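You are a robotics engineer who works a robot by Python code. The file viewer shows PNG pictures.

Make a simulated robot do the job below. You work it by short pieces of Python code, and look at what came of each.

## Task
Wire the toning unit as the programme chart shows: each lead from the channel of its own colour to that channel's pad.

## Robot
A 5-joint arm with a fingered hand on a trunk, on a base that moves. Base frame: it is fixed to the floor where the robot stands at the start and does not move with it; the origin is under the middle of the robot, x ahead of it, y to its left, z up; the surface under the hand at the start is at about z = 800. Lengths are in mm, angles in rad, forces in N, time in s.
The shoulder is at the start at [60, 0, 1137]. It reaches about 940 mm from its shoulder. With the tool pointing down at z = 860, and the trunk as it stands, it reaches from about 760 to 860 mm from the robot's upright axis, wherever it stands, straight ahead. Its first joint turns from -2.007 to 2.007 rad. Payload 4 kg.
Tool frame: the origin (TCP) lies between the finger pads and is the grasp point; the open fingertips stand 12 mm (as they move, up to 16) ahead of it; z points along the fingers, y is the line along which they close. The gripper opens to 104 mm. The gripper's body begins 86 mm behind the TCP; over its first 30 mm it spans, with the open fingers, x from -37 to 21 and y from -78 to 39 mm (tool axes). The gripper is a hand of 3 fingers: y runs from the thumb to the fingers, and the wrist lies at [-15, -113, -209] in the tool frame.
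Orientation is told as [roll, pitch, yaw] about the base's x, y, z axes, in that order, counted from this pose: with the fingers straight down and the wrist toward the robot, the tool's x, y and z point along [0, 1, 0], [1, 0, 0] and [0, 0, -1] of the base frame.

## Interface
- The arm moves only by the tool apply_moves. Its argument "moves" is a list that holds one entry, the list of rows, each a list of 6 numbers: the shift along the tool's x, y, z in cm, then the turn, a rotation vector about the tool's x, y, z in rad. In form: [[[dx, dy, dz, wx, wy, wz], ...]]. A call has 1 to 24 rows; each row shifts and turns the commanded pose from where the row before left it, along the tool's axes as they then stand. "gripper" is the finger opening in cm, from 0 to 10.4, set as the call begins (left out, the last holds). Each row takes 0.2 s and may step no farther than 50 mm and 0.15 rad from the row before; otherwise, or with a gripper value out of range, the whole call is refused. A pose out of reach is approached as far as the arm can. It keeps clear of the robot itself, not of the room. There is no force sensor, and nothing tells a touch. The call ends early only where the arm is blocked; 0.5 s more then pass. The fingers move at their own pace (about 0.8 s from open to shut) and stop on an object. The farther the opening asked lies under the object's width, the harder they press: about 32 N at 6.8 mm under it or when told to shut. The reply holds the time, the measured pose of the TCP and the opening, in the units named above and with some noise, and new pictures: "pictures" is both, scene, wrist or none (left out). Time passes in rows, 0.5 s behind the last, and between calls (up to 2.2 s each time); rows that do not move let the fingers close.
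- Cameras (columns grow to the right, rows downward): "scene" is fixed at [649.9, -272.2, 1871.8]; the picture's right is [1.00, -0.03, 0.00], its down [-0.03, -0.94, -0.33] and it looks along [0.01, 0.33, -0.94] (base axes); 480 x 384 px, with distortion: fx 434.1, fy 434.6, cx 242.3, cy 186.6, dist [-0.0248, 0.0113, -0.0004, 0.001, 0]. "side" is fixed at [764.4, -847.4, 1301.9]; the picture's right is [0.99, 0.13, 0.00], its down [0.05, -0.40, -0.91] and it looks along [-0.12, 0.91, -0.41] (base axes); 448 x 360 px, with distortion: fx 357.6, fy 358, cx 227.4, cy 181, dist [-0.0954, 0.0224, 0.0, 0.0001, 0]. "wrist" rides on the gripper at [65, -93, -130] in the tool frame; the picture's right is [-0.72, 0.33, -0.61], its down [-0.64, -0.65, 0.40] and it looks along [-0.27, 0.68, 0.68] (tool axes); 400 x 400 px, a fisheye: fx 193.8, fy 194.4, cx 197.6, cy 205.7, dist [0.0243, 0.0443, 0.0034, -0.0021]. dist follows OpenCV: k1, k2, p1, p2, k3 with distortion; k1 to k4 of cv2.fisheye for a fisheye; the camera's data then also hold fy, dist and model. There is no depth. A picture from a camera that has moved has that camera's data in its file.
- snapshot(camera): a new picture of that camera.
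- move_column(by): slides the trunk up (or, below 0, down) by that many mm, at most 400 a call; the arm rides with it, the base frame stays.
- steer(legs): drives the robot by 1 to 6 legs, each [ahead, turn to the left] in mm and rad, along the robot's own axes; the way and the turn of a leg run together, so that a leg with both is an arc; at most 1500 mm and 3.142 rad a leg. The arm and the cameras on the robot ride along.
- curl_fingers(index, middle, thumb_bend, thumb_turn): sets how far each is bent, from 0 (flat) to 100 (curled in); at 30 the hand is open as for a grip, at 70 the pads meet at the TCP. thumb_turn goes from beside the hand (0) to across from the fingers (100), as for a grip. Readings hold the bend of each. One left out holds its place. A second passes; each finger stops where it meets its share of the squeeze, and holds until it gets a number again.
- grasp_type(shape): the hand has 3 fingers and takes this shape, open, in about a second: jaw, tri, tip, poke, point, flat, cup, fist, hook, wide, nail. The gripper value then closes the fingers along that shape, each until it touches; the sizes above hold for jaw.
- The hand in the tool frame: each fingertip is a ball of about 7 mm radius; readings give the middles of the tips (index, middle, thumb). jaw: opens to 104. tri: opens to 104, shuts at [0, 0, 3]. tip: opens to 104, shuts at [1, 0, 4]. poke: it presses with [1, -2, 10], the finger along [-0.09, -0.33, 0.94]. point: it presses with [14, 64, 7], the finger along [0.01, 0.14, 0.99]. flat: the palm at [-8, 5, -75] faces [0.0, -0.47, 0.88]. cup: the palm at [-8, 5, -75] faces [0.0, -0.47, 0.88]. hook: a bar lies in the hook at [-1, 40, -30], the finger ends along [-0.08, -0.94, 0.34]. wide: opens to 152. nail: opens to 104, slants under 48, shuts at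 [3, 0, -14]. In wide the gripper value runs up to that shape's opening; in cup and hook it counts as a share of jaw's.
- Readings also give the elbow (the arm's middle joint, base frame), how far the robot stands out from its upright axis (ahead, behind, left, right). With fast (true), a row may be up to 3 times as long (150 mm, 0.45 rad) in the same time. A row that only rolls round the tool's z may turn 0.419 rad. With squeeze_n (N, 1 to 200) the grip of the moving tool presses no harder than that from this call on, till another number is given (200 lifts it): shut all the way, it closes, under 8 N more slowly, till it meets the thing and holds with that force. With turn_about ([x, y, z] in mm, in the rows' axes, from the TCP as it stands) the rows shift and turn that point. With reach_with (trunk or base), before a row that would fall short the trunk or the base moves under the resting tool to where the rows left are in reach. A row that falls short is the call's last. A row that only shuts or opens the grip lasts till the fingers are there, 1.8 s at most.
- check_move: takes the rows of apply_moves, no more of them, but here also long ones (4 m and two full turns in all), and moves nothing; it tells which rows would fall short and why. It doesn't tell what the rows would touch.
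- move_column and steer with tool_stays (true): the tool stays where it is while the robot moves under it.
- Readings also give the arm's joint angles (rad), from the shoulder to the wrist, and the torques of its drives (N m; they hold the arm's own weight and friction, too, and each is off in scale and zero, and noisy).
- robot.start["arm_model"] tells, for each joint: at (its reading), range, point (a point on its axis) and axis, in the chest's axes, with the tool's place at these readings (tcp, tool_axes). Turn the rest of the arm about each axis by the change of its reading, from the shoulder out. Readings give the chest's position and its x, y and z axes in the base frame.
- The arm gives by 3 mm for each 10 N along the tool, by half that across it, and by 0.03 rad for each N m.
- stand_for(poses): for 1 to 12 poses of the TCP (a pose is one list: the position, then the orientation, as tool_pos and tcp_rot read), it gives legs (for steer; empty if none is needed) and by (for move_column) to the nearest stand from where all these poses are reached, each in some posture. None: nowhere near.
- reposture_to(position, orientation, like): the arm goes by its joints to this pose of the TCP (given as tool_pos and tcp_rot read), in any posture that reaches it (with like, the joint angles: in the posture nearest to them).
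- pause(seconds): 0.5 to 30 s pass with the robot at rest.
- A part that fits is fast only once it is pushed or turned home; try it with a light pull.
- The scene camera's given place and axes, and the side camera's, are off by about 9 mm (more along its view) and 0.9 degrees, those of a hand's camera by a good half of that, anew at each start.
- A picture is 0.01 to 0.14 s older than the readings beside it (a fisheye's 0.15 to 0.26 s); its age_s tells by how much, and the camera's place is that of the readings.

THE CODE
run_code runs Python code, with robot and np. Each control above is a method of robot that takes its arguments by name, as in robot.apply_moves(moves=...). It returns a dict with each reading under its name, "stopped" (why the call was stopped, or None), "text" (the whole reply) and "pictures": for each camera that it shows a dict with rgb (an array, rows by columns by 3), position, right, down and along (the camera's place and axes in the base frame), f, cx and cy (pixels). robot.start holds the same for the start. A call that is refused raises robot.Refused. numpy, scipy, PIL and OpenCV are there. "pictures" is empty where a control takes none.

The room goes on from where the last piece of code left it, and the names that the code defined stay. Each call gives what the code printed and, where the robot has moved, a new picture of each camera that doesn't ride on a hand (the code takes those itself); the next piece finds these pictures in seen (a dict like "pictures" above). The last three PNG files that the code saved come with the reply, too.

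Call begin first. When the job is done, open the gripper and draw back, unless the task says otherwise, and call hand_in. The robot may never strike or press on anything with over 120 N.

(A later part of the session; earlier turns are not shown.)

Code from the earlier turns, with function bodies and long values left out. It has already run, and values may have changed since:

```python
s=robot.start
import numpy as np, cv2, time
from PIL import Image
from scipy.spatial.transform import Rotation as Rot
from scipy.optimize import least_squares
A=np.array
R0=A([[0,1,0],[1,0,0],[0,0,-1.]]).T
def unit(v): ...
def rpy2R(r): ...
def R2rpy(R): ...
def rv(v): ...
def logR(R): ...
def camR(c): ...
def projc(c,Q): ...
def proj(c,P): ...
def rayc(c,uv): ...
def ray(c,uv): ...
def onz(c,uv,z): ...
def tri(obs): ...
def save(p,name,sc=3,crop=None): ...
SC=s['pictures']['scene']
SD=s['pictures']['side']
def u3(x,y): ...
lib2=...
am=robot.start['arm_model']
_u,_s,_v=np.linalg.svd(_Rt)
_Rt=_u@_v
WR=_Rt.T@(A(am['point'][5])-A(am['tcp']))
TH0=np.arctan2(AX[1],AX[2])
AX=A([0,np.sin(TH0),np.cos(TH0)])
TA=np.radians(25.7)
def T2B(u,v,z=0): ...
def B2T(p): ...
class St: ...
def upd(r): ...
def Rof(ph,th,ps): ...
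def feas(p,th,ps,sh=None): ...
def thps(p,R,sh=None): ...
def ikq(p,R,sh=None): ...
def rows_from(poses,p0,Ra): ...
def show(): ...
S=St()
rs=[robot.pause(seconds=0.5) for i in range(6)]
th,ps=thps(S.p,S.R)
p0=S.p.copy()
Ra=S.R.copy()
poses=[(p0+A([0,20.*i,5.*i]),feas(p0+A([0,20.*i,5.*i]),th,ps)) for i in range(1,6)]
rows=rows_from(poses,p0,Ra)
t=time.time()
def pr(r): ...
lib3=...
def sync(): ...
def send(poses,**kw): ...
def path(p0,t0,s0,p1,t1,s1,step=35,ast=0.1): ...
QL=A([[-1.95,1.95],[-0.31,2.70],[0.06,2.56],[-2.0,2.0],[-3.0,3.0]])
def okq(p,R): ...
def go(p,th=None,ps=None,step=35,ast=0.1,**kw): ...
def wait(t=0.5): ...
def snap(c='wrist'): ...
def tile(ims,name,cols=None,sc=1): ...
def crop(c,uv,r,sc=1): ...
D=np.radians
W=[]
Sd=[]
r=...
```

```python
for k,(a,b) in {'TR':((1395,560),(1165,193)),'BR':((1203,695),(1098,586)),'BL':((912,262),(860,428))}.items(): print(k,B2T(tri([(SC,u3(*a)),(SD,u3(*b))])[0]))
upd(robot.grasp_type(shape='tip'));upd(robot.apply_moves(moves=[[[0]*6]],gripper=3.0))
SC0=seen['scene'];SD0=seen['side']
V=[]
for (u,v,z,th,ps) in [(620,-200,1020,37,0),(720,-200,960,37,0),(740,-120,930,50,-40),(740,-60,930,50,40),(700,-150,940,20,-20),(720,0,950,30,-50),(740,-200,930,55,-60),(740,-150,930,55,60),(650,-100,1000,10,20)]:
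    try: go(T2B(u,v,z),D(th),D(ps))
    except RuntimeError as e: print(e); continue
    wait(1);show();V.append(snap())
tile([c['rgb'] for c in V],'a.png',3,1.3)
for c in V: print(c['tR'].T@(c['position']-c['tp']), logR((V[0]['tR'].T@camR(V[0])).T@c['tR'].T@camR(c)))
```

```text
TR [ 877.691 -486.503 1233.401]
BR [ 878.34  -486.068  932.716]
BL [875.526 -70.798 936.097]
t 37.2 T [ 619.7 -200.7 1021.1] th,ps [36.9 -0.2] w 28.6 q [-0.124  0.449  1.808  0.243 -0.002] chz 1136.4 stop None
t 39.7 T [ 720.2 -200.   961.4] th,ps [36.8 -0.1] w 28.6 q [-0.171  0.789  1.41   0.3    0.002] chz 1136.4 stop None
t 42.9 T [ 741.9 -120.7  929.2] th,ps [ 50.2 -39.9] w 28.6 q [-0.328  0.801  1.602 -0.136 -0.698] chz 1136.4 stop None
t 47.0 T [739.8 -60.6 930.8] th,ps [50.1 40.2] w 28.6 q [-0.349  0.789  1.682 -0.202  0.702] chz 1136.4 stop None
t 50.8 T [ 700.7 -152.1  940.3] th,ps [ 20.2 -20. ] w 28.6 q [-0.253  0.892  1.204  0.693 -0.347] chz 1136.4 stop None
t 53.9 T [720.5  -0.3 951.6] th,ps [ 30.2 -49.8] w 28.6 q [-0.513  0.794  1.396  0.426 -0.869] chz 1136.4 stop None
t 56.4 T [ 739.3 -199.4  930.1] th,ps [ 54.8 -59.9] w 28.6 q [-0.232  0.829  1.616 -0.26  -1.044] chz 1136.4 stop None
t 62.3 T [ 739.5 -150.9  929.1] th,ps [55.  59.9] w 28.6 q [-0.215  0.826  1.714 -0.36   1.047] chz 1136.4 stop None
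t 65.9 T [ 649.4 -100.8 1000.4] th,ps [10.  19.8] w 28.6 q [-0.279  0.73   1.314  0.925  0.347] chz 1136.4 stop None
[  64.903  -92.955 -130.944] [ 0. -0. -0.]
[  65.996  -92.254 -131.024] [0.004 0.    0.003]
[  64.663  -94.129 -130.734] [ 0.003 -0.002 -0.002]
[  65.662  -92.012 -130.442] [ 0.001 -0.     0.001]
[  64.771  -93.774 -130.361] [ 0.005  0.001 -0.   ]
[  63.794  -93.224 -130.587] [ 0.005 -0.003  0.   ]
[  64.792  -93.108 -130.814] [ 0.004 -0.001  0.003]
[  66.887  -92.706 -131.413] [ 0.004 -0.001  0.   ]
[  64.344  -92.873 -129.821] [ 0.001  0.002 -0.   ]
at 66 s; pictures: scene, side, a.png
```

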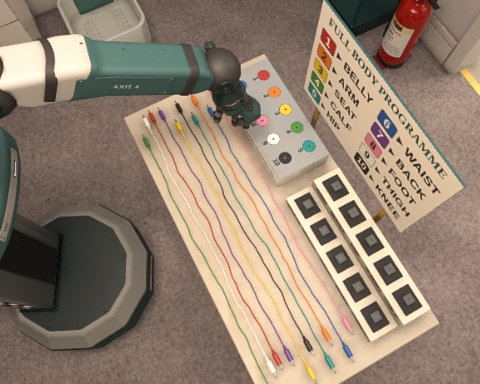

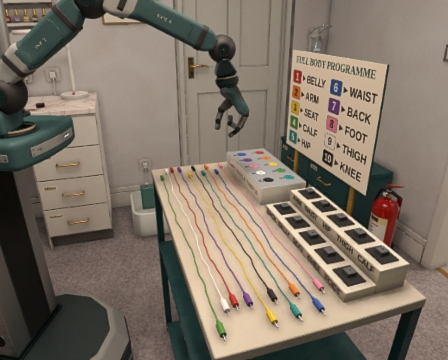

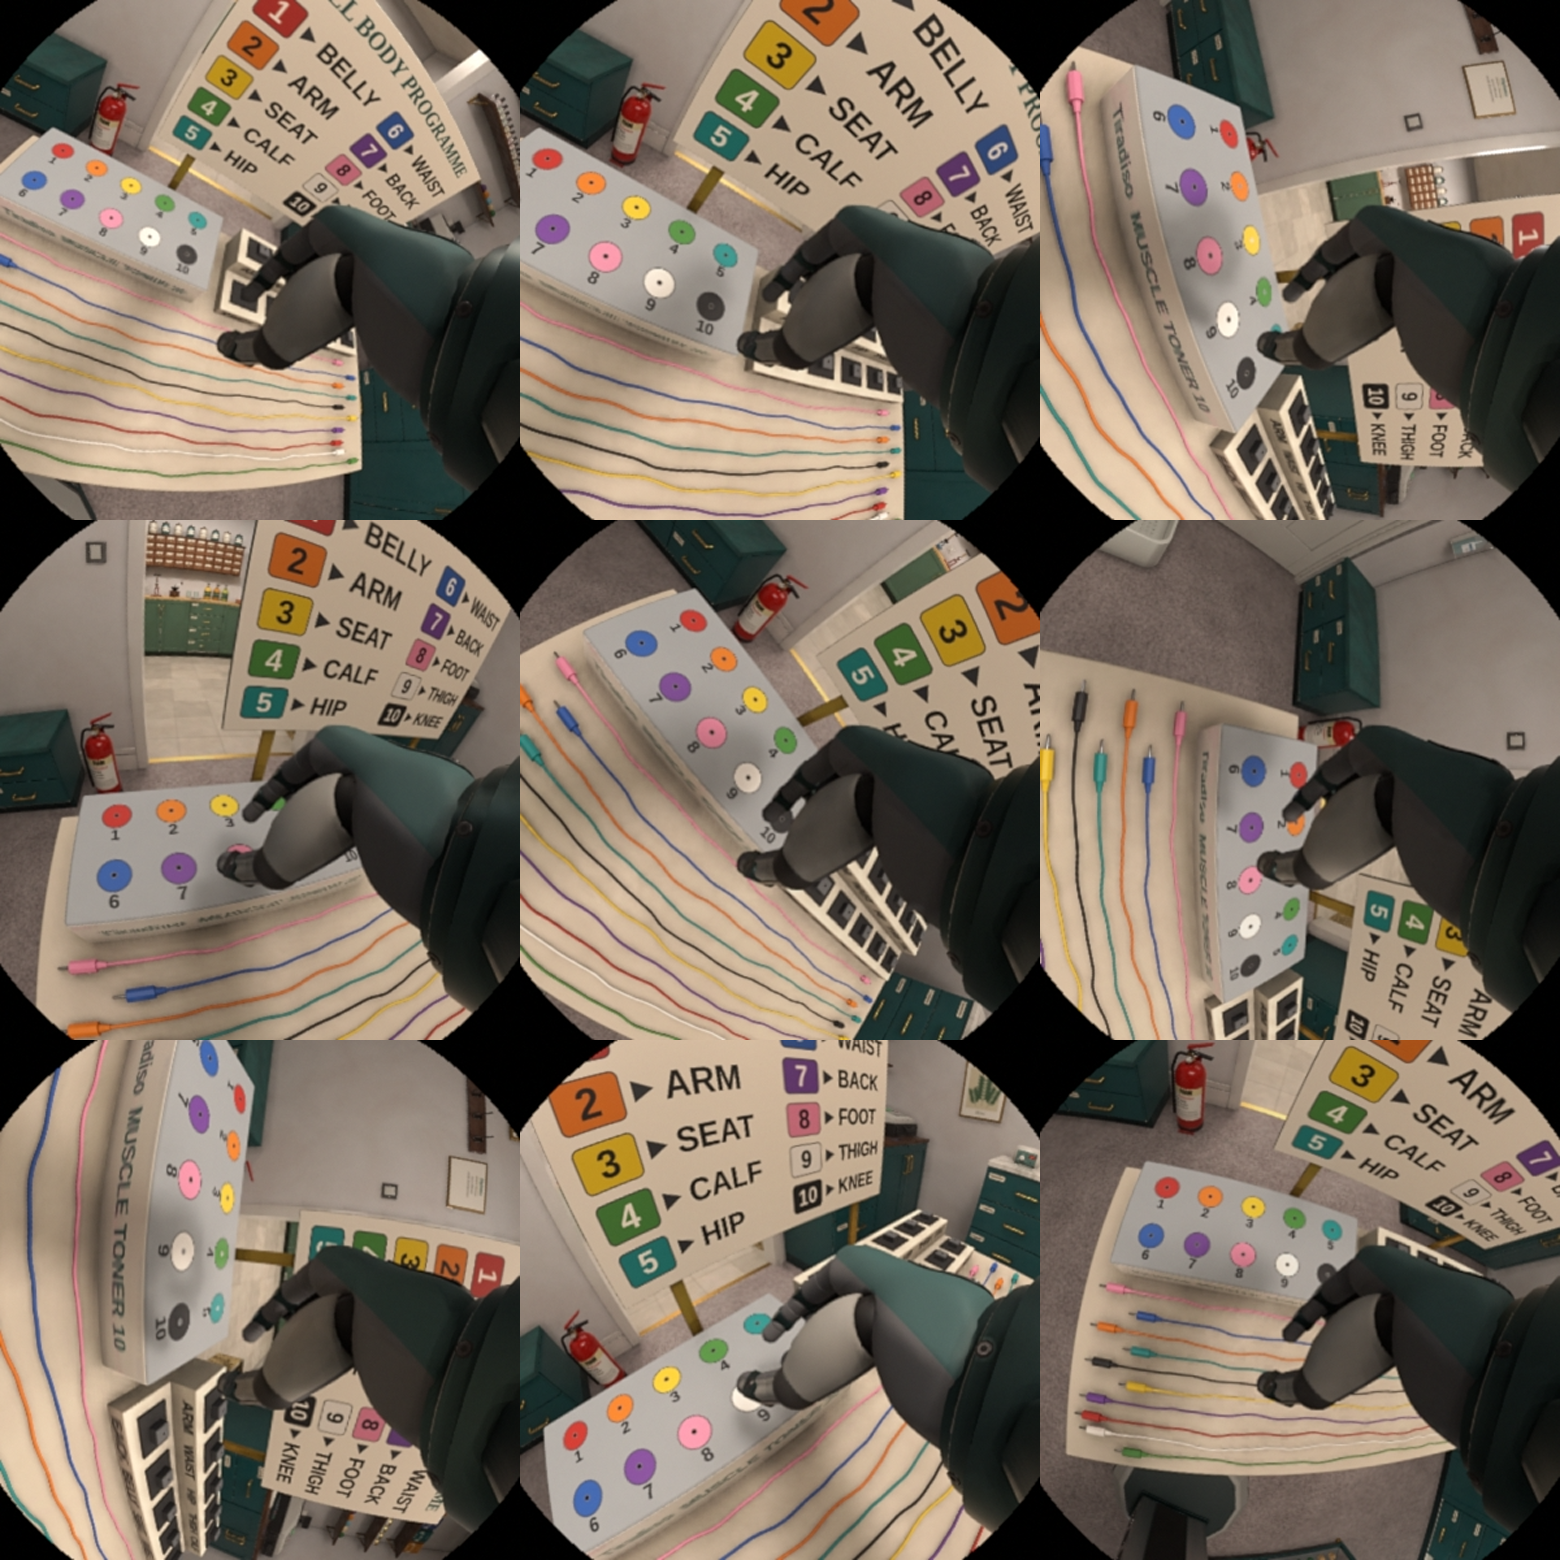

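```python
lib4=r'''
from scipy import ndimage as ndi
def rect(c,P,half,res=0.25,e1=None,e2=None):
    """picture of a plane through P; rows run along -e1 (far side up), columns along -e2 (left side left)"""
    e1=T2B(1,0) if e1 is None else e1; e2=T2B(0,1) if e2 is None else e2
    h1,h2=(half,half) if np.isscalar(half) else half
    a=np.arange(-h1,h1+res/2,res);b=np.arange(-h2,h2+res/2,res)
    G=P-a[:,None,None]*e1-b[None,:,None]*e2
    uv=proj(c,G.reshape(-1,3)).reshape(len(a),len(b),2).astype(np.float32)
    return cv2.remap(c['rgb'],uv[...,0],uv[...,1],cv2.INTER_CUBIC),G
def samp(c,uv):
    uv=uv.astype(np.float32); sh=uv.shape[:-1]; u=uv.reshape(-1,2)
    im=c['rgb'].astype(np.float32)
    return np.stack([ndi.map_coordinates(im[...,k],[u[:,1],u[:,0]],order=1,mode='nearest') for k in range(3)],-1).reshape(sh+(3,))
def disc(c,P,R=15.5,it=4):
    P=P.copy(); ang=np.linspace(0,2*np.pi,60,endpoint=False); E=np.stack([np.cos(ang),np.sin(ang),0*ang],1)
    for k in range(it):
        w=[9,6,4,4,4,4][k]; rr=np.arange(R-w,R+w+.01,0.2)
        G=P+E[:,None]*rr[None,:,None]; uv=proj(c,G.reshape(-1,3)).reshape(60,-1,2)
        if uv.min()<1 or uv.max()>max(c['rgb'].shape)-2: return None
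        I=samp(c,uv); ci=np.median(I[:,:3].reshape(-1,3),0); co=np.median(I[:,-3:].reshape(-1,3),0)
        d=ci-co; f=(I-I[:,-4:].mean(1)[:,None])@d; n=f[:,:4].mean(1); g=np.abs(n/(d@d)-1)<0.45
        g&=np.linalg.norm(I[:,-4:].mean(1)-co,axis=1)<45
        if g.sum()<30: return None
        f=f/np.where(g,n,1)[:,None]; re=rr[0]+np.clip(f,-0.3,1.3).sum(1)*0.2-0.1
        M=np.c_[E[:,:2],np.ones(60)]
        for j in range(3):
            x=np.linalg.lstsq(M[g],re[g],rcond=None)[0]; e=re-M@x; sd=1.5*np.median(np.abs(e[g]))+0.05; g=g&(np.abs(e)<3*sd)
        P[:2]+=x[:2]
    return P,x[2],g.sum(),sd
'''
open('lib4.py','w').write(lib4);exec(lib4)
CH={i+1:T2B(826 if i<5 else 756,45-59.3*(i%5),862) for i in range(10)}
ims=[rect(c,T2B(790,-75,862),(75,170),0.7)[0] for c in V+[SC0,SD0]]
tile(ims,'a.png',3)
for c in V:
    o=[]
    for k in CH:
        r=disc(c,CH[k]); o.append('-' if r is None else '%d:%.1f,%.1f r%.1f n%d'%(k,*B2T(r[0])[:2],r[1],r[2]))
    print(o)
```

```text
['1:819.4,42.6 r15.5 n57', '2:820.0,-14.6 r15.5 n56', '3:820.4,-72.2 r15.2 n57', '4:821.0,-129.9 r16.0 n57', '5:821.6,-188.2 r15.9 n56', '6:752.3,43.0 r15.8 n56', '7:752.7,-14.5 r16.0 n56', '8:753.1,-72.1 r14.5 n55', '9:753.6,-129.9 r14.6 n57', '10:753.9,-188.2 r15.7 n55']
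['1:824.4,42.7 r15.5 n57', '2:824.8,-14.4 r15.4 n57', '3:825.1,-71.9 r15.0 n57', '4:825.4,-129.7 r16.2 n58', '5:825.8,-187.6 r16.1 n55', '-', '7:757.4,-14.3 r16.2 n55', '8:757.4,-71.8 r14.4 n56', '9:757.7,-129.6 r14.3 n52', '10:757.9,-187.7 r15.9 n53']
['-', '-', '3:816.5,-72.8 r14.8 n56', '4:816.8,-129.0 r15.8 n57', '-', '6:749.8,38.5 r15.2 n56', '7:750.4,-16.7 r15.6 n51', '8:751.0,-72.5 r14.1 n56', '9:751.3,-129.1 r14.0 n54', '10:752.0,-186.4 r15.5 n53']
['1:831.4,47.8 r15.8 n57', '2:831.9,-10.7 r15.7 n57', '3:832.3,-69.6 r15.3 n57', '-', '-', '6:763.1,48.0 r16.2 n57', '7:763.3,-10.6 r16.6 n55', '-', '-', '-']
['1:820.3,43.7 r15.6 n57', '2:820.7,-13.7 r15.4 n57', '3:821.1,-71.2 r15.0 n56', '4:821.7,-128.9 r16.2 n56', '-', '6:753.1,43.5 r15.8 n56', '7:753.4,-13.9 r16.2 n55', '8:753.6,-71.4 r14.3 n56', '9:753.8,-129.1 r14.3 n57', '-']
['1:819.9,45.7 r15.6 n42', '-', '-', '4:822.0,-128.5 r16.0 n57', '5:822.8,-187.3 r15.9 n56', '6:752.8,45.4 r15.9 n55', '7:753.4,-12.2 r16.3 n56', '8:754.1,-70.3 r14.3 n43', '9:754.3,-128.8 r14.6 n57', '10:754.7,-187.5 r15.8 n53']
['-', '-', '-', '-', '-', '-', '-', '-', '-', '10:748.4,-190.3 r15.2 n53']
['1:832.0,45.2 r15.8 n58', '2:832.7,-13.4 r15.7 n57', '3:833.3,-72.3 r15.4 n57', '4:833.9,-131.7 r16.5 n57', '-', '6:763.2,45.6 r16.2 n57', '7:763.6,-13.2 r16.6 n55', '8:763.9,-72.2 r14.7 n56', '-', '-']
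['1:824.6,48.4 r15.8 n57', '2:825.0,-9.7 r15.6 n56', '3:825.5,-68.0 r15.2 n56', '4:825.9,-126.4 r16.1 n55', '5:826.3,-185.0 r16.0 n55', '6:756.5,48.3 r16.0 n55', '7:756.9,-9.9 r16.4 n55', '8:757.0,-68.2 r14.5 n52', '9:757.5,-126.6 r14.4 n55', '-']
at 66 s; pictures: a.png
```

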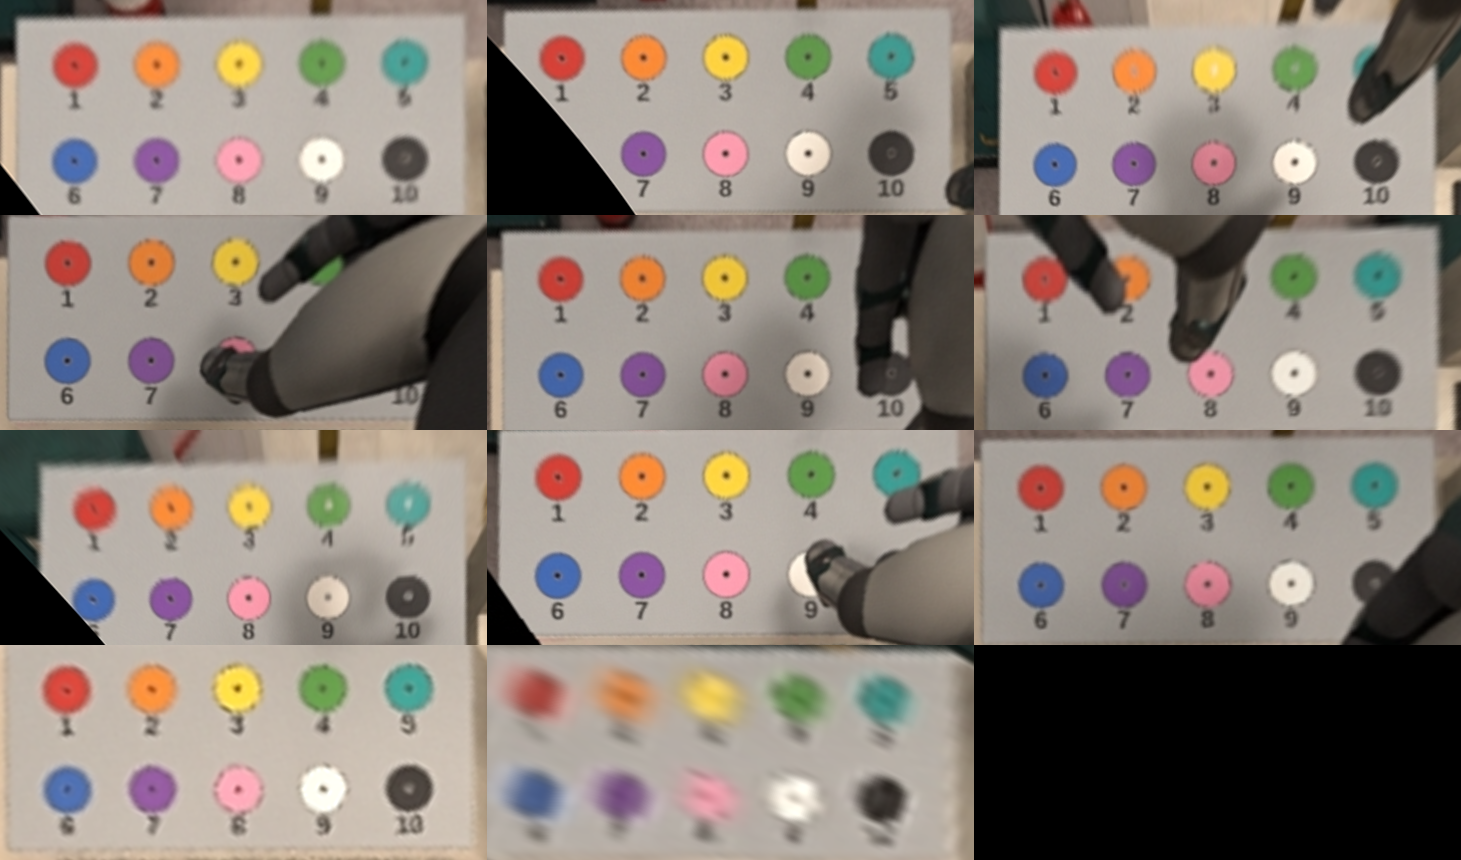

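```python
def getobs(c,CH,cc=None):
    cc=cc or c; o={}
    for k in CH:
        r=disc(cc,CH[k])
        if r is not None and r[2]>=48 and 13<r[1]<17.5: o[k]=proj(cc,r[0])[0]
    return o
for c in V: c['obs']=getobs(c,CH)
MR=np.stack([V[0]['tR'].T@camR(V[0])])[0]
MR=Rot.from_matrix([c['tR'].T@camR(c) for c in V]).mean().as_matrix(); MP=np.mean([c['tR'].T@(c['position']-c['tp']) for c in V],0)
def grid(g):
    out={}
    for i in range(10):
        a=g[4]*(0.5 if i<5 else -0.5); b=g[5]*(2-i%5)
        out[i+1]=T2B(g[0]+a*np.cos(g[3])-b*np.sin(g[3]),g[1]+a*np.sin(g[3])+b*np.cos(g[3]),g[2])
    return out
def setcam(c,p,R):
    d=dict(c); d['position']=p; d['right'],d['down'],d['along']=R.T; return d
def wcam(c,m,mode):
    if mode=='cam': p,R=c['position'],camR(c)
    else: p,R=c['tp']+c['tR']@MP,c['tR']@MR
    return setcam(c,p+R@m[:3],R@rv(m[3:6]))
def BA(V,mode,sp=0.6,sr=0.002,spx=0.15):
    V=[c for c in V if len(c['obs'])>=3]
    def f(x):
        G=grid(x[6:12]); res=[]
        for i,c in enumerate(V):
            e=x[12+6*i:18+6*i]; cc=wcam(c,x[:6],mode); cc=setcam(cc,cc['position']+e[:3],rv(e[3:])@camR(cc))
            ks=list(c['obs']); res.append(((proj(cc,A([G[k] for k in ks]))-A([c['obs'][k] for k in ks]))/spx).ravel())
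        res.append((x[12:].reshape(-1,6)/A([sp]*3+[sr]*3)).ravel()); res.append(x[:6]/A([6]*3+[.012]*3))
        return np.concatenate(res)
    x0=np.r_[np.zeros(6),790,-72,862,0,69,58,np.zeros(6*len(V))]
    r=least_squares(f,x0,x_scale='jac',loss='soft_l1',f_scale=2); n=sum(len(c['obs']) for c in V)*2
    sd=np.sqrt(np.diag(np.linalg.inv(r.jac.T@r.jac)))
    print(mode,'m',r.x[:3],r.x[3:6]*1000,'g',r.x[6:12],'px',np.std(r.fun[:n])*spx,'cost',r.cost,'\nsd',sd[:3],sd[3:6]*1000,sd[6:12]); print(r.x[12:].reshape(-1,6)*A([1,1,1,1e3,1e3,1e3]))
    return r.x
xc=BA(V,'cam');xt=BA(V,'tool')
for c in V: c['obs']=getobs(c,grid(xc[6:12]),wcam(c,xc,'cam'))
xc=BA(V,'cam');xt=BA(V,'tool')
```

```text
cam m [ 7.066  1.898 -3.672] [ 0.915 -0.561 15.64 ] g [794.783 -74.95  861.542  -0.011  70.118  59.722] px 0.050363085818538954 cost 12.808697939642261 
sd [0.594 0.526 1.142] [1.945 1.619 2.043] [1.048 0.544 1.22  0.002 0.295 0.223]
[[ 0.11   0.039  0.365  1.429 -0.76  -0.412]
 [-0.202 -0.499  0.142 -1.422  0.842  0.04 ]
 [-0.297  0.185  0.499  0.558 -1.093  0.47 ]
 [-0.096 -0.152 -0.16  -0.372  0.131  0.542]
 [-0.197  0.38  -0.01  -0.298  0.491  0.287]
 [ 0.022 -0.338 -0.306 -0.574 -0.488  0.194]
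 [ 0.616  0.209 -0.647  0.395  0.244 -1.079]
 [ 0.1    0.147  0.084  1.613  0.164 -0.398]]
tool m [ 5.774  1.621 -2.81 ] [ 0.03   0.209 16.362] g [795.509 -74.2   859.739  -0.012  70.271  59.848] px 0.047573440077261865 cost 14.68654538097425 
sd [0.588 0.536 1.18 ] [1.942 1.612 2.069] [1.055 0.549 1.236 0.002 0.298 0.225]
[[-0.273 -0.322  0.397  0.594  0.669 -1.477]
 [ 0.226  0.296  0.416  1.115 -0.517 -0.825]
 [-1.214 -0.259  0.438 -1.87  -0.42   1.556]
 [ 0.12   0.016 -0.58  -0.109  0.757 -0.045]
 [-0.261  0.374  0.188 -0.024  0.072  1.171]
 [ 0.503 -0.043 -0.359  0.386 -0.272  1.161]
 [ 0.46   0.299 -0.097  0.822 -0.598 -0.534]
 [ 0.141 -0.358 -0.429 -0.593  0.703 -0.917]]
cam m [ 7.011  1.633 -3.782] [-0.397 -0.446 14.616] g [794.32  -74.847 861.839  -0.01   69.897  59.65 ] px 0.05149753469870517 cost 16.283383276062644 
sd [0.546 0.485 1.027] [1.77  1.341 1.58 ] [0.917 0.464 1.033 0.002 0.256 0.198]
[[ 0.139  0.086  0.465  1.863 -0.918 -0.055]
 [-0.274 -0.56   0.24  -0.963  0.975  0.557]
 [-0.415  0.236  0.577  1.267 -1.287  0.267]
 [-0.108 -0.194 -0.163 -0.457  0.259  0.551]
 [-0.308  0.323  0.085  0.245  0.759  0.358]
 [ 0.128 -0.361 -0.475 -0.171 -0.015  0.026]
 [ 0.176  0.081 -0.164 -1.389 -1.955 -0.488]
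 [ 0.613  0.189 -0.698  0.572  0.358 -1.078]
 [ 0.08   0.15   0.095  1.571  0.317 -0.479]]
tool m [ 5.938  1.25  -3.05 ] [-1.047  0.2   15.651] g [795.403 -74.221 859.944  -0.011  70.17   59.863] px 0.04887293527304321 cost 17.087174384687923 
sd [0.545 0.492 1.043] [1.761 1.319 1.567] [0.922 0.463 1.025 0.002 0.258 0.2  ]
[[-0.268 -0.374  0.527  0.665  0.494 -1.176]
 [ 0.223  0.168  0.481  1.239 -0.536 -0.372]
 [-1.178 -0.314  0.432 -1.727 -0.581  1.294]
 [ 0.17   0.07  -0.612 -0.059  0.808  0.085]
 [-0.354  0.204  0.277  0.177  0.205  1.264]
 [ 0.672 -0.13  -0.518  0.514  0.016  1.016]
 [-0.148  0.373 -0.114 -0.042 -0.901 -0.472]
 [ 0.601  0.359 -0.151  1.006 -0.675 -0.508]
 [ 0.078 -0.363 -0.334 -0.68   0.825 -0.814]]
at 66 s; pictures: none, as the robot has not moved
```

```python
MC=xc[:6].copy();MT=xt[:6].copy()
def cam(c):
    a=wcam(c,MC,'cam');b=wcam(c,MT,'tool')
    Ra=camR(a);return setcam(c,(a['position']+b['position'])/2,Ra@rv(logR(Ra.T@camR(b))/2))
VL=[]
for (u,v,z,th,ps) in [(660,-30,880,20,-20),(590,-20,870,15,0),(650,60,880,37,30)]:
    go(T2B(u,v,z),D(th),D(ps));wait(1);show();VL.append(snap())
tile([c['rgb'] for c in VL],'a.png',3,1.5)
tile([rect(cam(c),T2B(590,50,807),(150,80),0.33)[0] for c in VL],'b.png',3)
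```

```text
t 69.0 T [659.5 -30.4 879.6] th,ps [ 20.  -19.8] w 28.6 q [-0.438  0.848  1.489  0.456 -0.346] chz 1136.4 stop None
t 71.3 T [590.3 -20.6 871.2] th,ps [15.1  0.1] w 28.6 q [-0.429  0.747  1.719  0.412  0.   ] chz 1136.4 stop None
t 74.1 T [650.   59.6 880.6] th,ps [36.9 30. ] w 28.6 q [-0.541  0.74   1.836 -0.079  0.525] chz 1136.4 stop None
at 74 s; pictures: scene, side, a.png, b.png
```

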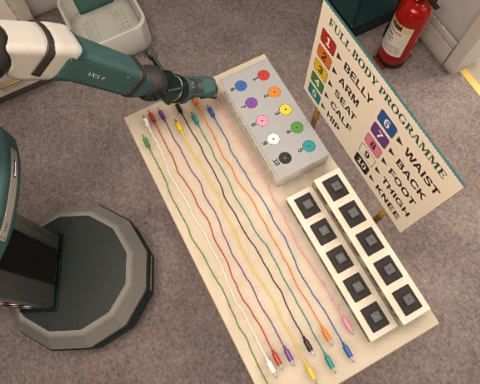

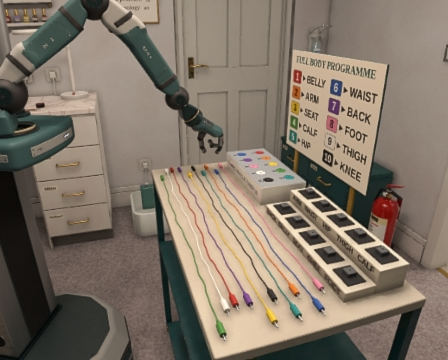

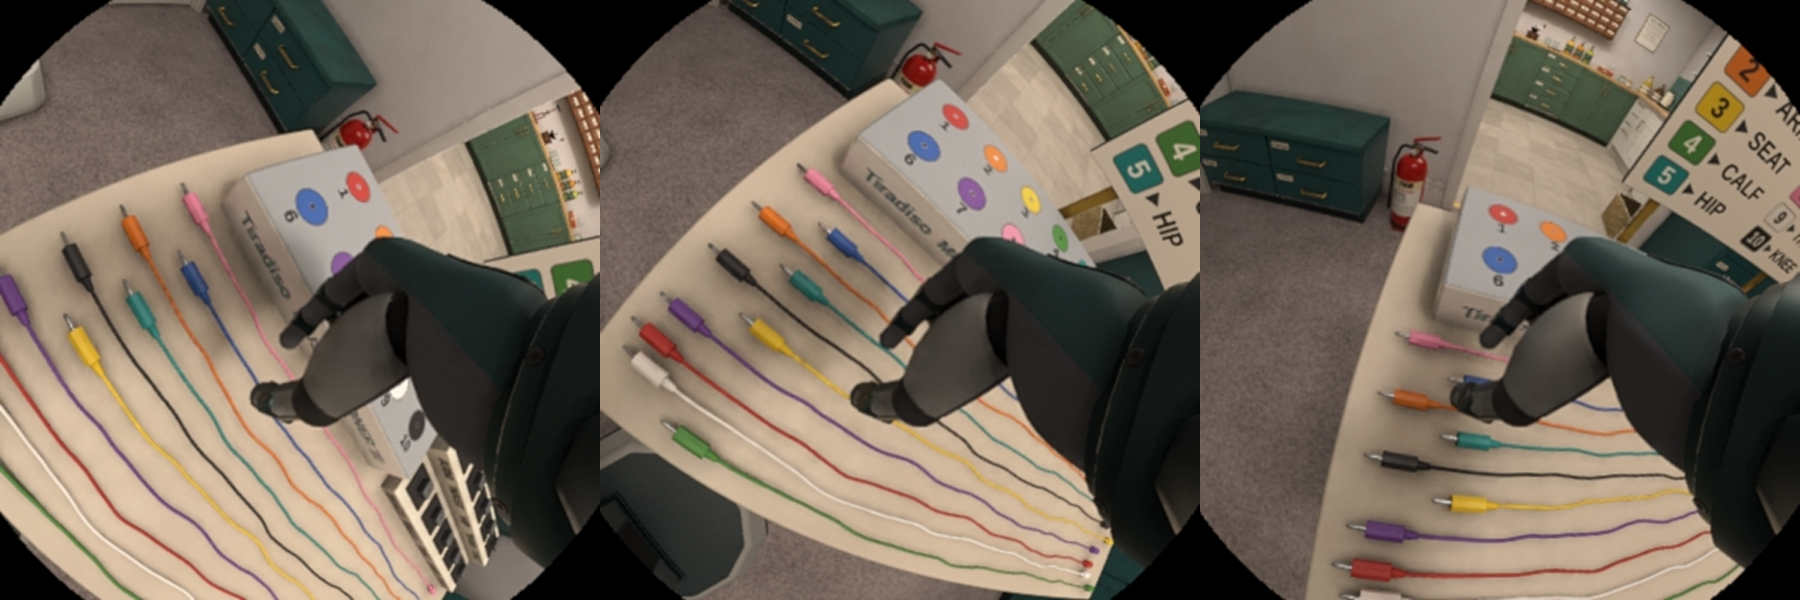

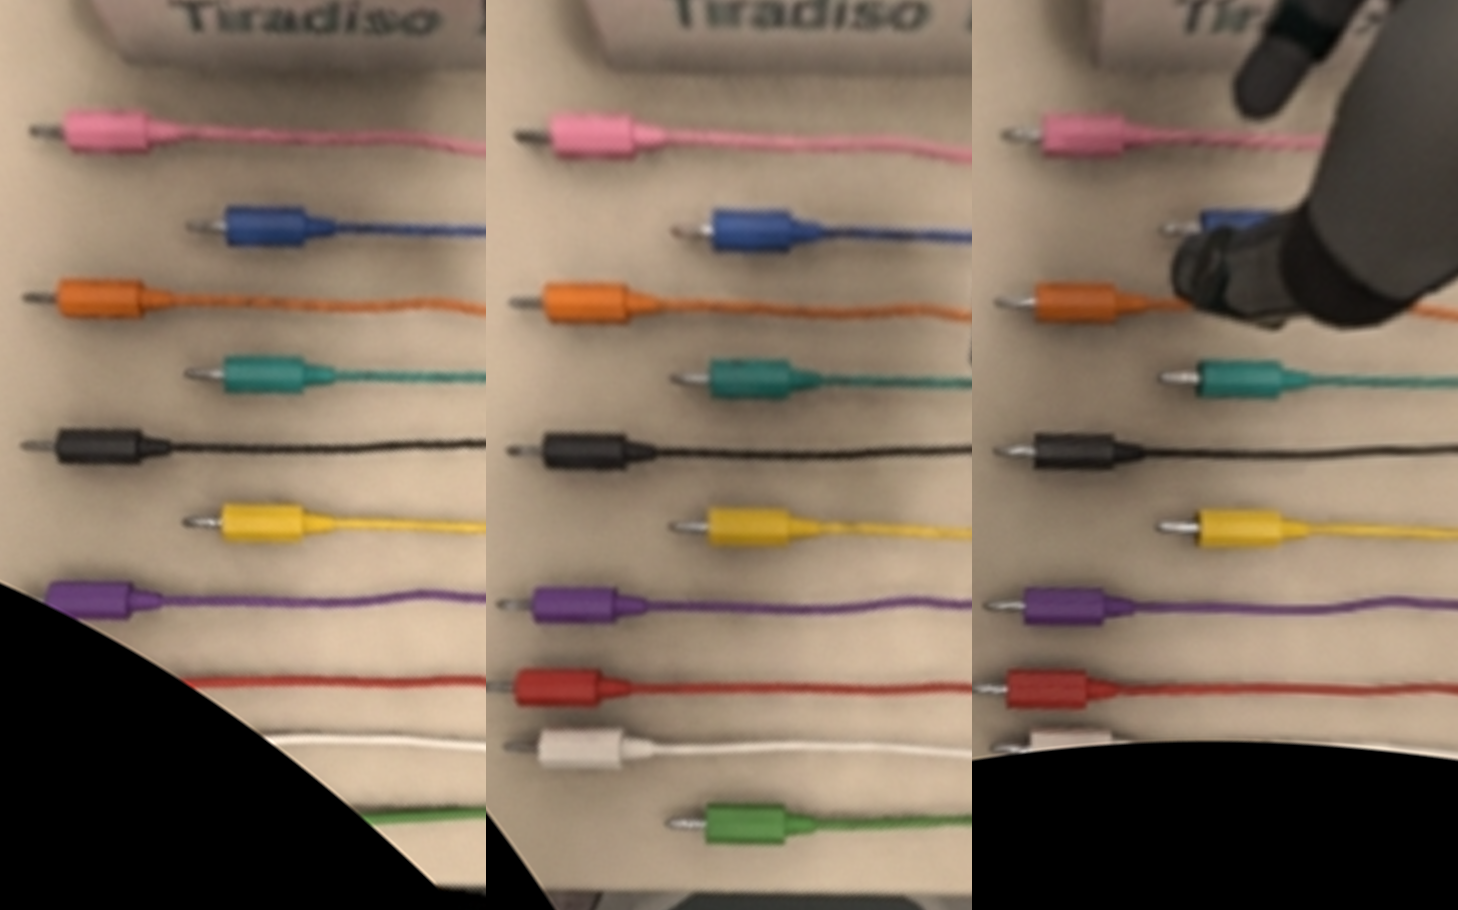

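```python
TA=np.radians(25.1)
G0=None
lib5=r'''
def base():
    b=S.r['robot x, y, heading']; t=B2T(A([b[0],b[1],0.])); return A([t[0],t[1],(b[2]-TA+np.pi)%(2*np.pi)-np.pi])
def steer(legs,**kw):
    r=upd(robot.steer(legs=[[float(a),float(b)] for a,b in legs],**kw))
    if r['stopped']: print('!!',r['text']); sync(); raise RuntimeError('steer stopped')
    wait(0.5); sync(); return r
def column(by,**kw):
    r=upd(robot.move_column(by=float(by),**kw))
    if r['stopped']: print('!!',r['text'])
    wait(0.5); sync(); return r
def fwd(rad,z,az=None,th=None,ps=None):
    """TCP to a place given from the shoulder: radius, height, azimuth in table axes; by an arc"""
    d=S.cp-S.sh; r0=np.hypot(d[0],d[1]); a0=np.arctan2(d[1],d[0])-TA; hd=base()[2]
    a0=hd+(a0-hd+np.pi)%(2*np.pi)-np.pi; az=a0 if az is None else az
    t0,s0=thps(S.cp,S.cR_); th=t0 if th is None else th; ps=s0 if ps is None else ps
    n=int(max(1,np.ceil(np.linalg.norm([rad-r0,z-S.cp[2],(az-a0)*max(rad,r0)])/40),np.ceil((abs(az-a0)+np.hypot(th-t0,ps-s0))/0.12)))
    P=[]
    for i in range(1,n+1):
        k=i/n; a=a0+(az-a0)*k+TA; rr=r0+(rad-r0)*k; p=A([S.sh[0]+rr*np.cos(a),S.sh[1]+rr*np.sin(a),S.cp[2]+(z-S.cp[2])*k])
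        R=feas(p,t0+(th-t0)*k,s0+(ps-s0)*k)
        if not okq(p,R): raise RuntimeError('unreachable %s %s'%(B2T(p),ikq(p,R)))
        P.append((p,R))
    return send(P)
'''
open('lib5.py','w').write(lib5);exec(lib5)
go(S.cp+A([0,0,130]));fwd(500,1030,-TA,D(37),0);show();print(base())
r=steer([[0,-D(90)+TA+D(12)],[300,0],[0,-D(12)]]);print(r['text']);print(base());show()
```

```text
t 77.8 T [ 505.3 -235.7 1029.1] th,ps [36.9  0. ] w 28.6 q [ 0.03   0.204  2.147  0.145 -0.002] chz 1136.4 stop None
[-0.75  -0.422 -0.439]
time_s: 83.1
tool_pos: [414.9, -748.3, 1029.4]
tcp_rot: [-0.002, -0.003, -1.168]
width: 28.6
shape: tip
bend: [58.0, 93.0, 59.0, 100.0]
fingertips: [[0.3, 22.3, 4.4], [-8.8, -3.0, -47.6], [-0.1, -23.0, 2.7]]
joint angles: [0.03, 0.204, 0.0, 2.145, 0.0, 0.147, -0.002]
joint torques: [-0.06, -11.51, 0.78, -5.34, -0.03, -0.65, 0.01]
elbow: [248.7, -391.3, 1461.0]
trunk travel left (down, up): [-650.0, 340.0]
robot x, y, heading: [177.0, -238.3, -1.142]
stands out: [604.0, 286.0, 326.0, 326.0]
chest position: [181.2, -241.2, 1137.3]
chest axes: [[0.4175, -0.9087, 0.0001], [0.9087, 0.4175, -0.0002], [0.0001, 0.0002, 1.0]]
[  59.199 -290.88    -1.58 ]
t 83.6 T [  58.5 -853.9 1029.3] th,ps [37.2 -0. ] w 28.6 q [ 0.03   0.204  2.145  0.147 -0.002] chz 1137.3 stop None
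at 84 s; pictures: scene, side
```

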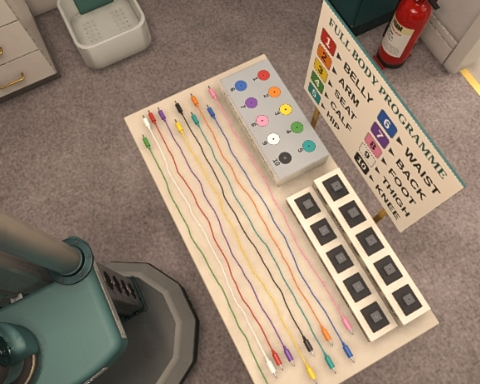

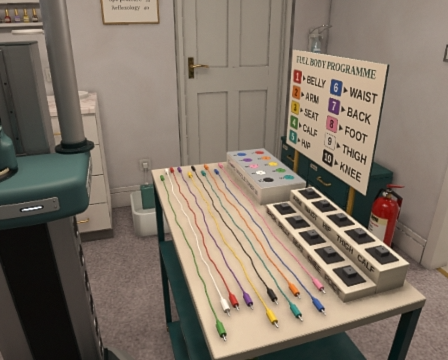

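```python
def base():
    t=B2T(S.ch); return A([t[0],t[1],(np.arctan2(S.cR[1,0],S.cR[0,0])-TA+np.pi)%(2*np.pi)-np.pi])
SC1=seen['scene'];SD1=seen['side']
fwd(520,1030,D(0));show()
V2=[]
for (u,v,z,th,ps) in [(700,-220,950,37,0),(720,-300,950,45,-30),(700,-430,930,37,0),(720,-520,930,45,20),(700,-620,930,50,30),(720,-680,930,40,-20),(740,-560,950,25,-30),(740,-400,950,25,-30),(640,-520,880,50,40)]:
    try: go(T2B(u,v,z),D(th),D(ps))
    except RuntimeError as e: print(e); continue
    wait(1);show();V2.append(snap())
tile([c['rgb'] for c in V2],'a.png',3,1.3)
G1=grid(xt[6:12]+A([0,0,0,0,0,0]))
def oldgrid(g):
    global TA
    t=TA;TA=np.radians(25.7);G=grid(g);TA=t;return G
CH=oldgrid((xc[6:12]+xt[6:12])/2)
print({k:B2T(p).round(1) for k,p in CH.items()})
for c in V2[:2]:
    for k in CH:
        r=disc(cam(c),CH[k])
        if r is not None: print(k,B2T(r[0]-CH[k]),r[1:])
tile([rect(cam(c),T2B(790,-470,860),(100,220),0.7)[0] for c in V2],'b.png',2)
```

```text
t 88.4 T [ 580.8 -357.7 1031.4] th,ps [37.1 -0.5] w 28.6 q [-1.546  0.255  2.07   0.171 -0.003] chz 1137.3 stop None
t 91.1 T [ 700.4 -220.4  951.1] th,ps [37.   0.3] w 28.6 q [-1.761  0.714  1.587  0.197  0.005] chz 1137.3 stop None
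t 93.6 T [ 720.2 -298.4  952.5] th,ps [ 45.  -29.7] w 28.6 q [-1.67   0.698  1.665 -0.007 -0.517] chz 1137.3 stop None
t 96.8 T [ 699.6 -430.3  930.8] th,ps [36.9  0. ] w 28.6 q [-1.438  0.726  1.63   0.141  0.002] chz 1137.3 stop None
t 99.2 T [ 720.3 -519.8  929.6] th,ps [45.1 20.2] w 28.6 q [-1.293  0.777  1.623 -0.045  0.353] chz 1137.3 stop None
t 101.6 T [ 698.8 -620.   931.4] th,ps [49.7 30.2] w 28.6 q [-1.138  0.792  1.648 -0.168  0.529] chz 1137.3 stop None
t 104.9 T [ 718.9 -680.2  931.4] th,ps [ 39.7 -19.8] w 28.6 q [-1.115  0.951  1.213  0.284 -0.346] chz 1137.3 stop None
t 107.5 T [ 739.2 -561.7  951.7] th,ps [ 25. -30.] w 28.6 q [-1.292  0.99   1.004  0.71  -0.518] chz 1137.3 stop None
t 109.8 T [ 740.3 -397.7  952.2] th,ps [ 24.8 -29.7] w 28.6 q [-1.52   0.89   1.189  0.63  -0.518] chz 1137.3 stop None
t 114.6 T [ 639.  -519.4  881.5] th,ps [49.7 40.1] w 28.6 q [-1.244  0.752  1.988 -0.466  0.702] chz 1137.3 stop None
{1: array([830.6,  53.3, 860.9]), 2: array([830.6,  -6.5, 860.9]), 3: array([830.6, -66.2, 860.9]), 4: array([ 830.6, -126. ,  860.9]), 5: array([ 830.6, -185.7,  860.9]), 6: array([760.6,  53.3, 860.9]), 7: array([760.6,  -6.4, 860.9]), 8: array([760.6, -66.2, 860.9]), 9: array([ 760.6, -126. ,  860.9]), 10: array([ 760.6, -185.7,  860.9])}
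1 [-0.763 -0.013  0.   ] (np.float64(15.835349459851319), np.int64(58), np.float64(0.16936602664264483))
2 [-0.809  0.192  0.   ] (np.float64(15.692241389620222), np.int64(57), np.float64(0.09414520057317351))
3 [-0.837  0.32   0.   ] (np.float64(15.34579748705862), np.int64(57), np.float64(0.11072579583842863))
4 [-1.071  0.31   0.   ] (np.float64(16.412417981863175), np.int64(58), np.float64(0.2060276866118606))
5 [-1.087  0.457  0.   ] (np.float64(16.310814336928967), np.int64(56), np.float64(0.255011581927244))
6 [-0.542 -0.056  0.   ] (np.float64(16.18396236247538), np.int64(57), np.float64(0.15911388745348382))
7 [-0.71   0.085  0.   ] (np.float64(16.52516010143681), np.int64(56), np.float64(0.1716118846039862))
8 [-0.609  0.192  0.   ] (np.float64(14.616464806887189), np.int64(57), np.float64(0.3343241238046765))
9 [-0.807  0.493  0.   ] (np.float64(14.885186295217435), np.int64(57), np.float64(0.31961028057410895))
10 [-0.908  0.379  0.   ] (np.float64(16.336181695737043), np.int64(55), np.float64(0.2059775328639059))
1 [-0.222 -0.699  0.   ] (np.float64(15.705612784757905), np.int64(58), np.float64(0.18045088546952898))
2 [-0.3   -0.527  0.   ] (np.float64(15.691972134424606), np.int64(57), np.float64(0.11524006893036916))
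3 [-0.294 -0.478  0.   ] (np.float64(15.350519564080532), np.int64(57), np.float64(0.1754573698239163))
4 [-0.414 -0.374  0.   ] (np.float64(16.20728434000848), np.int64(58), np.float64(0.2587124051674376))
5 [-0.587 -0.402  0.   ] (np.float64(16.234106588271693), np.int64(57), np.float64(0.28682248329189547))
6 [-0.079 -0.933  0.   ] (np.float64(16.01774435957444), np.int64(57), np.float64(0.20004021974365765))
7 [-0.211 -0.857  0.   ] (np.float64(16.34346731062672), np.int64(55), np.float64(0.2760261408201849))
8 [-0.334 -0.653  0.   ] (np.float64(14.910527313801662), np.int64(57), np.float64(0.23985785201180682))
9 [-0.29  -0.534  0.   ] (np.float64(14.892549462442586), np.int64(57), np.float64(0.31274464172461))
10 [-0.298 -0.584  0.   ] (np.float64(16.23621654599042), np.int64(57), np.float64(0.1799320828118855))
at 115 s; pictures: scene, side, a.png, b.png
```

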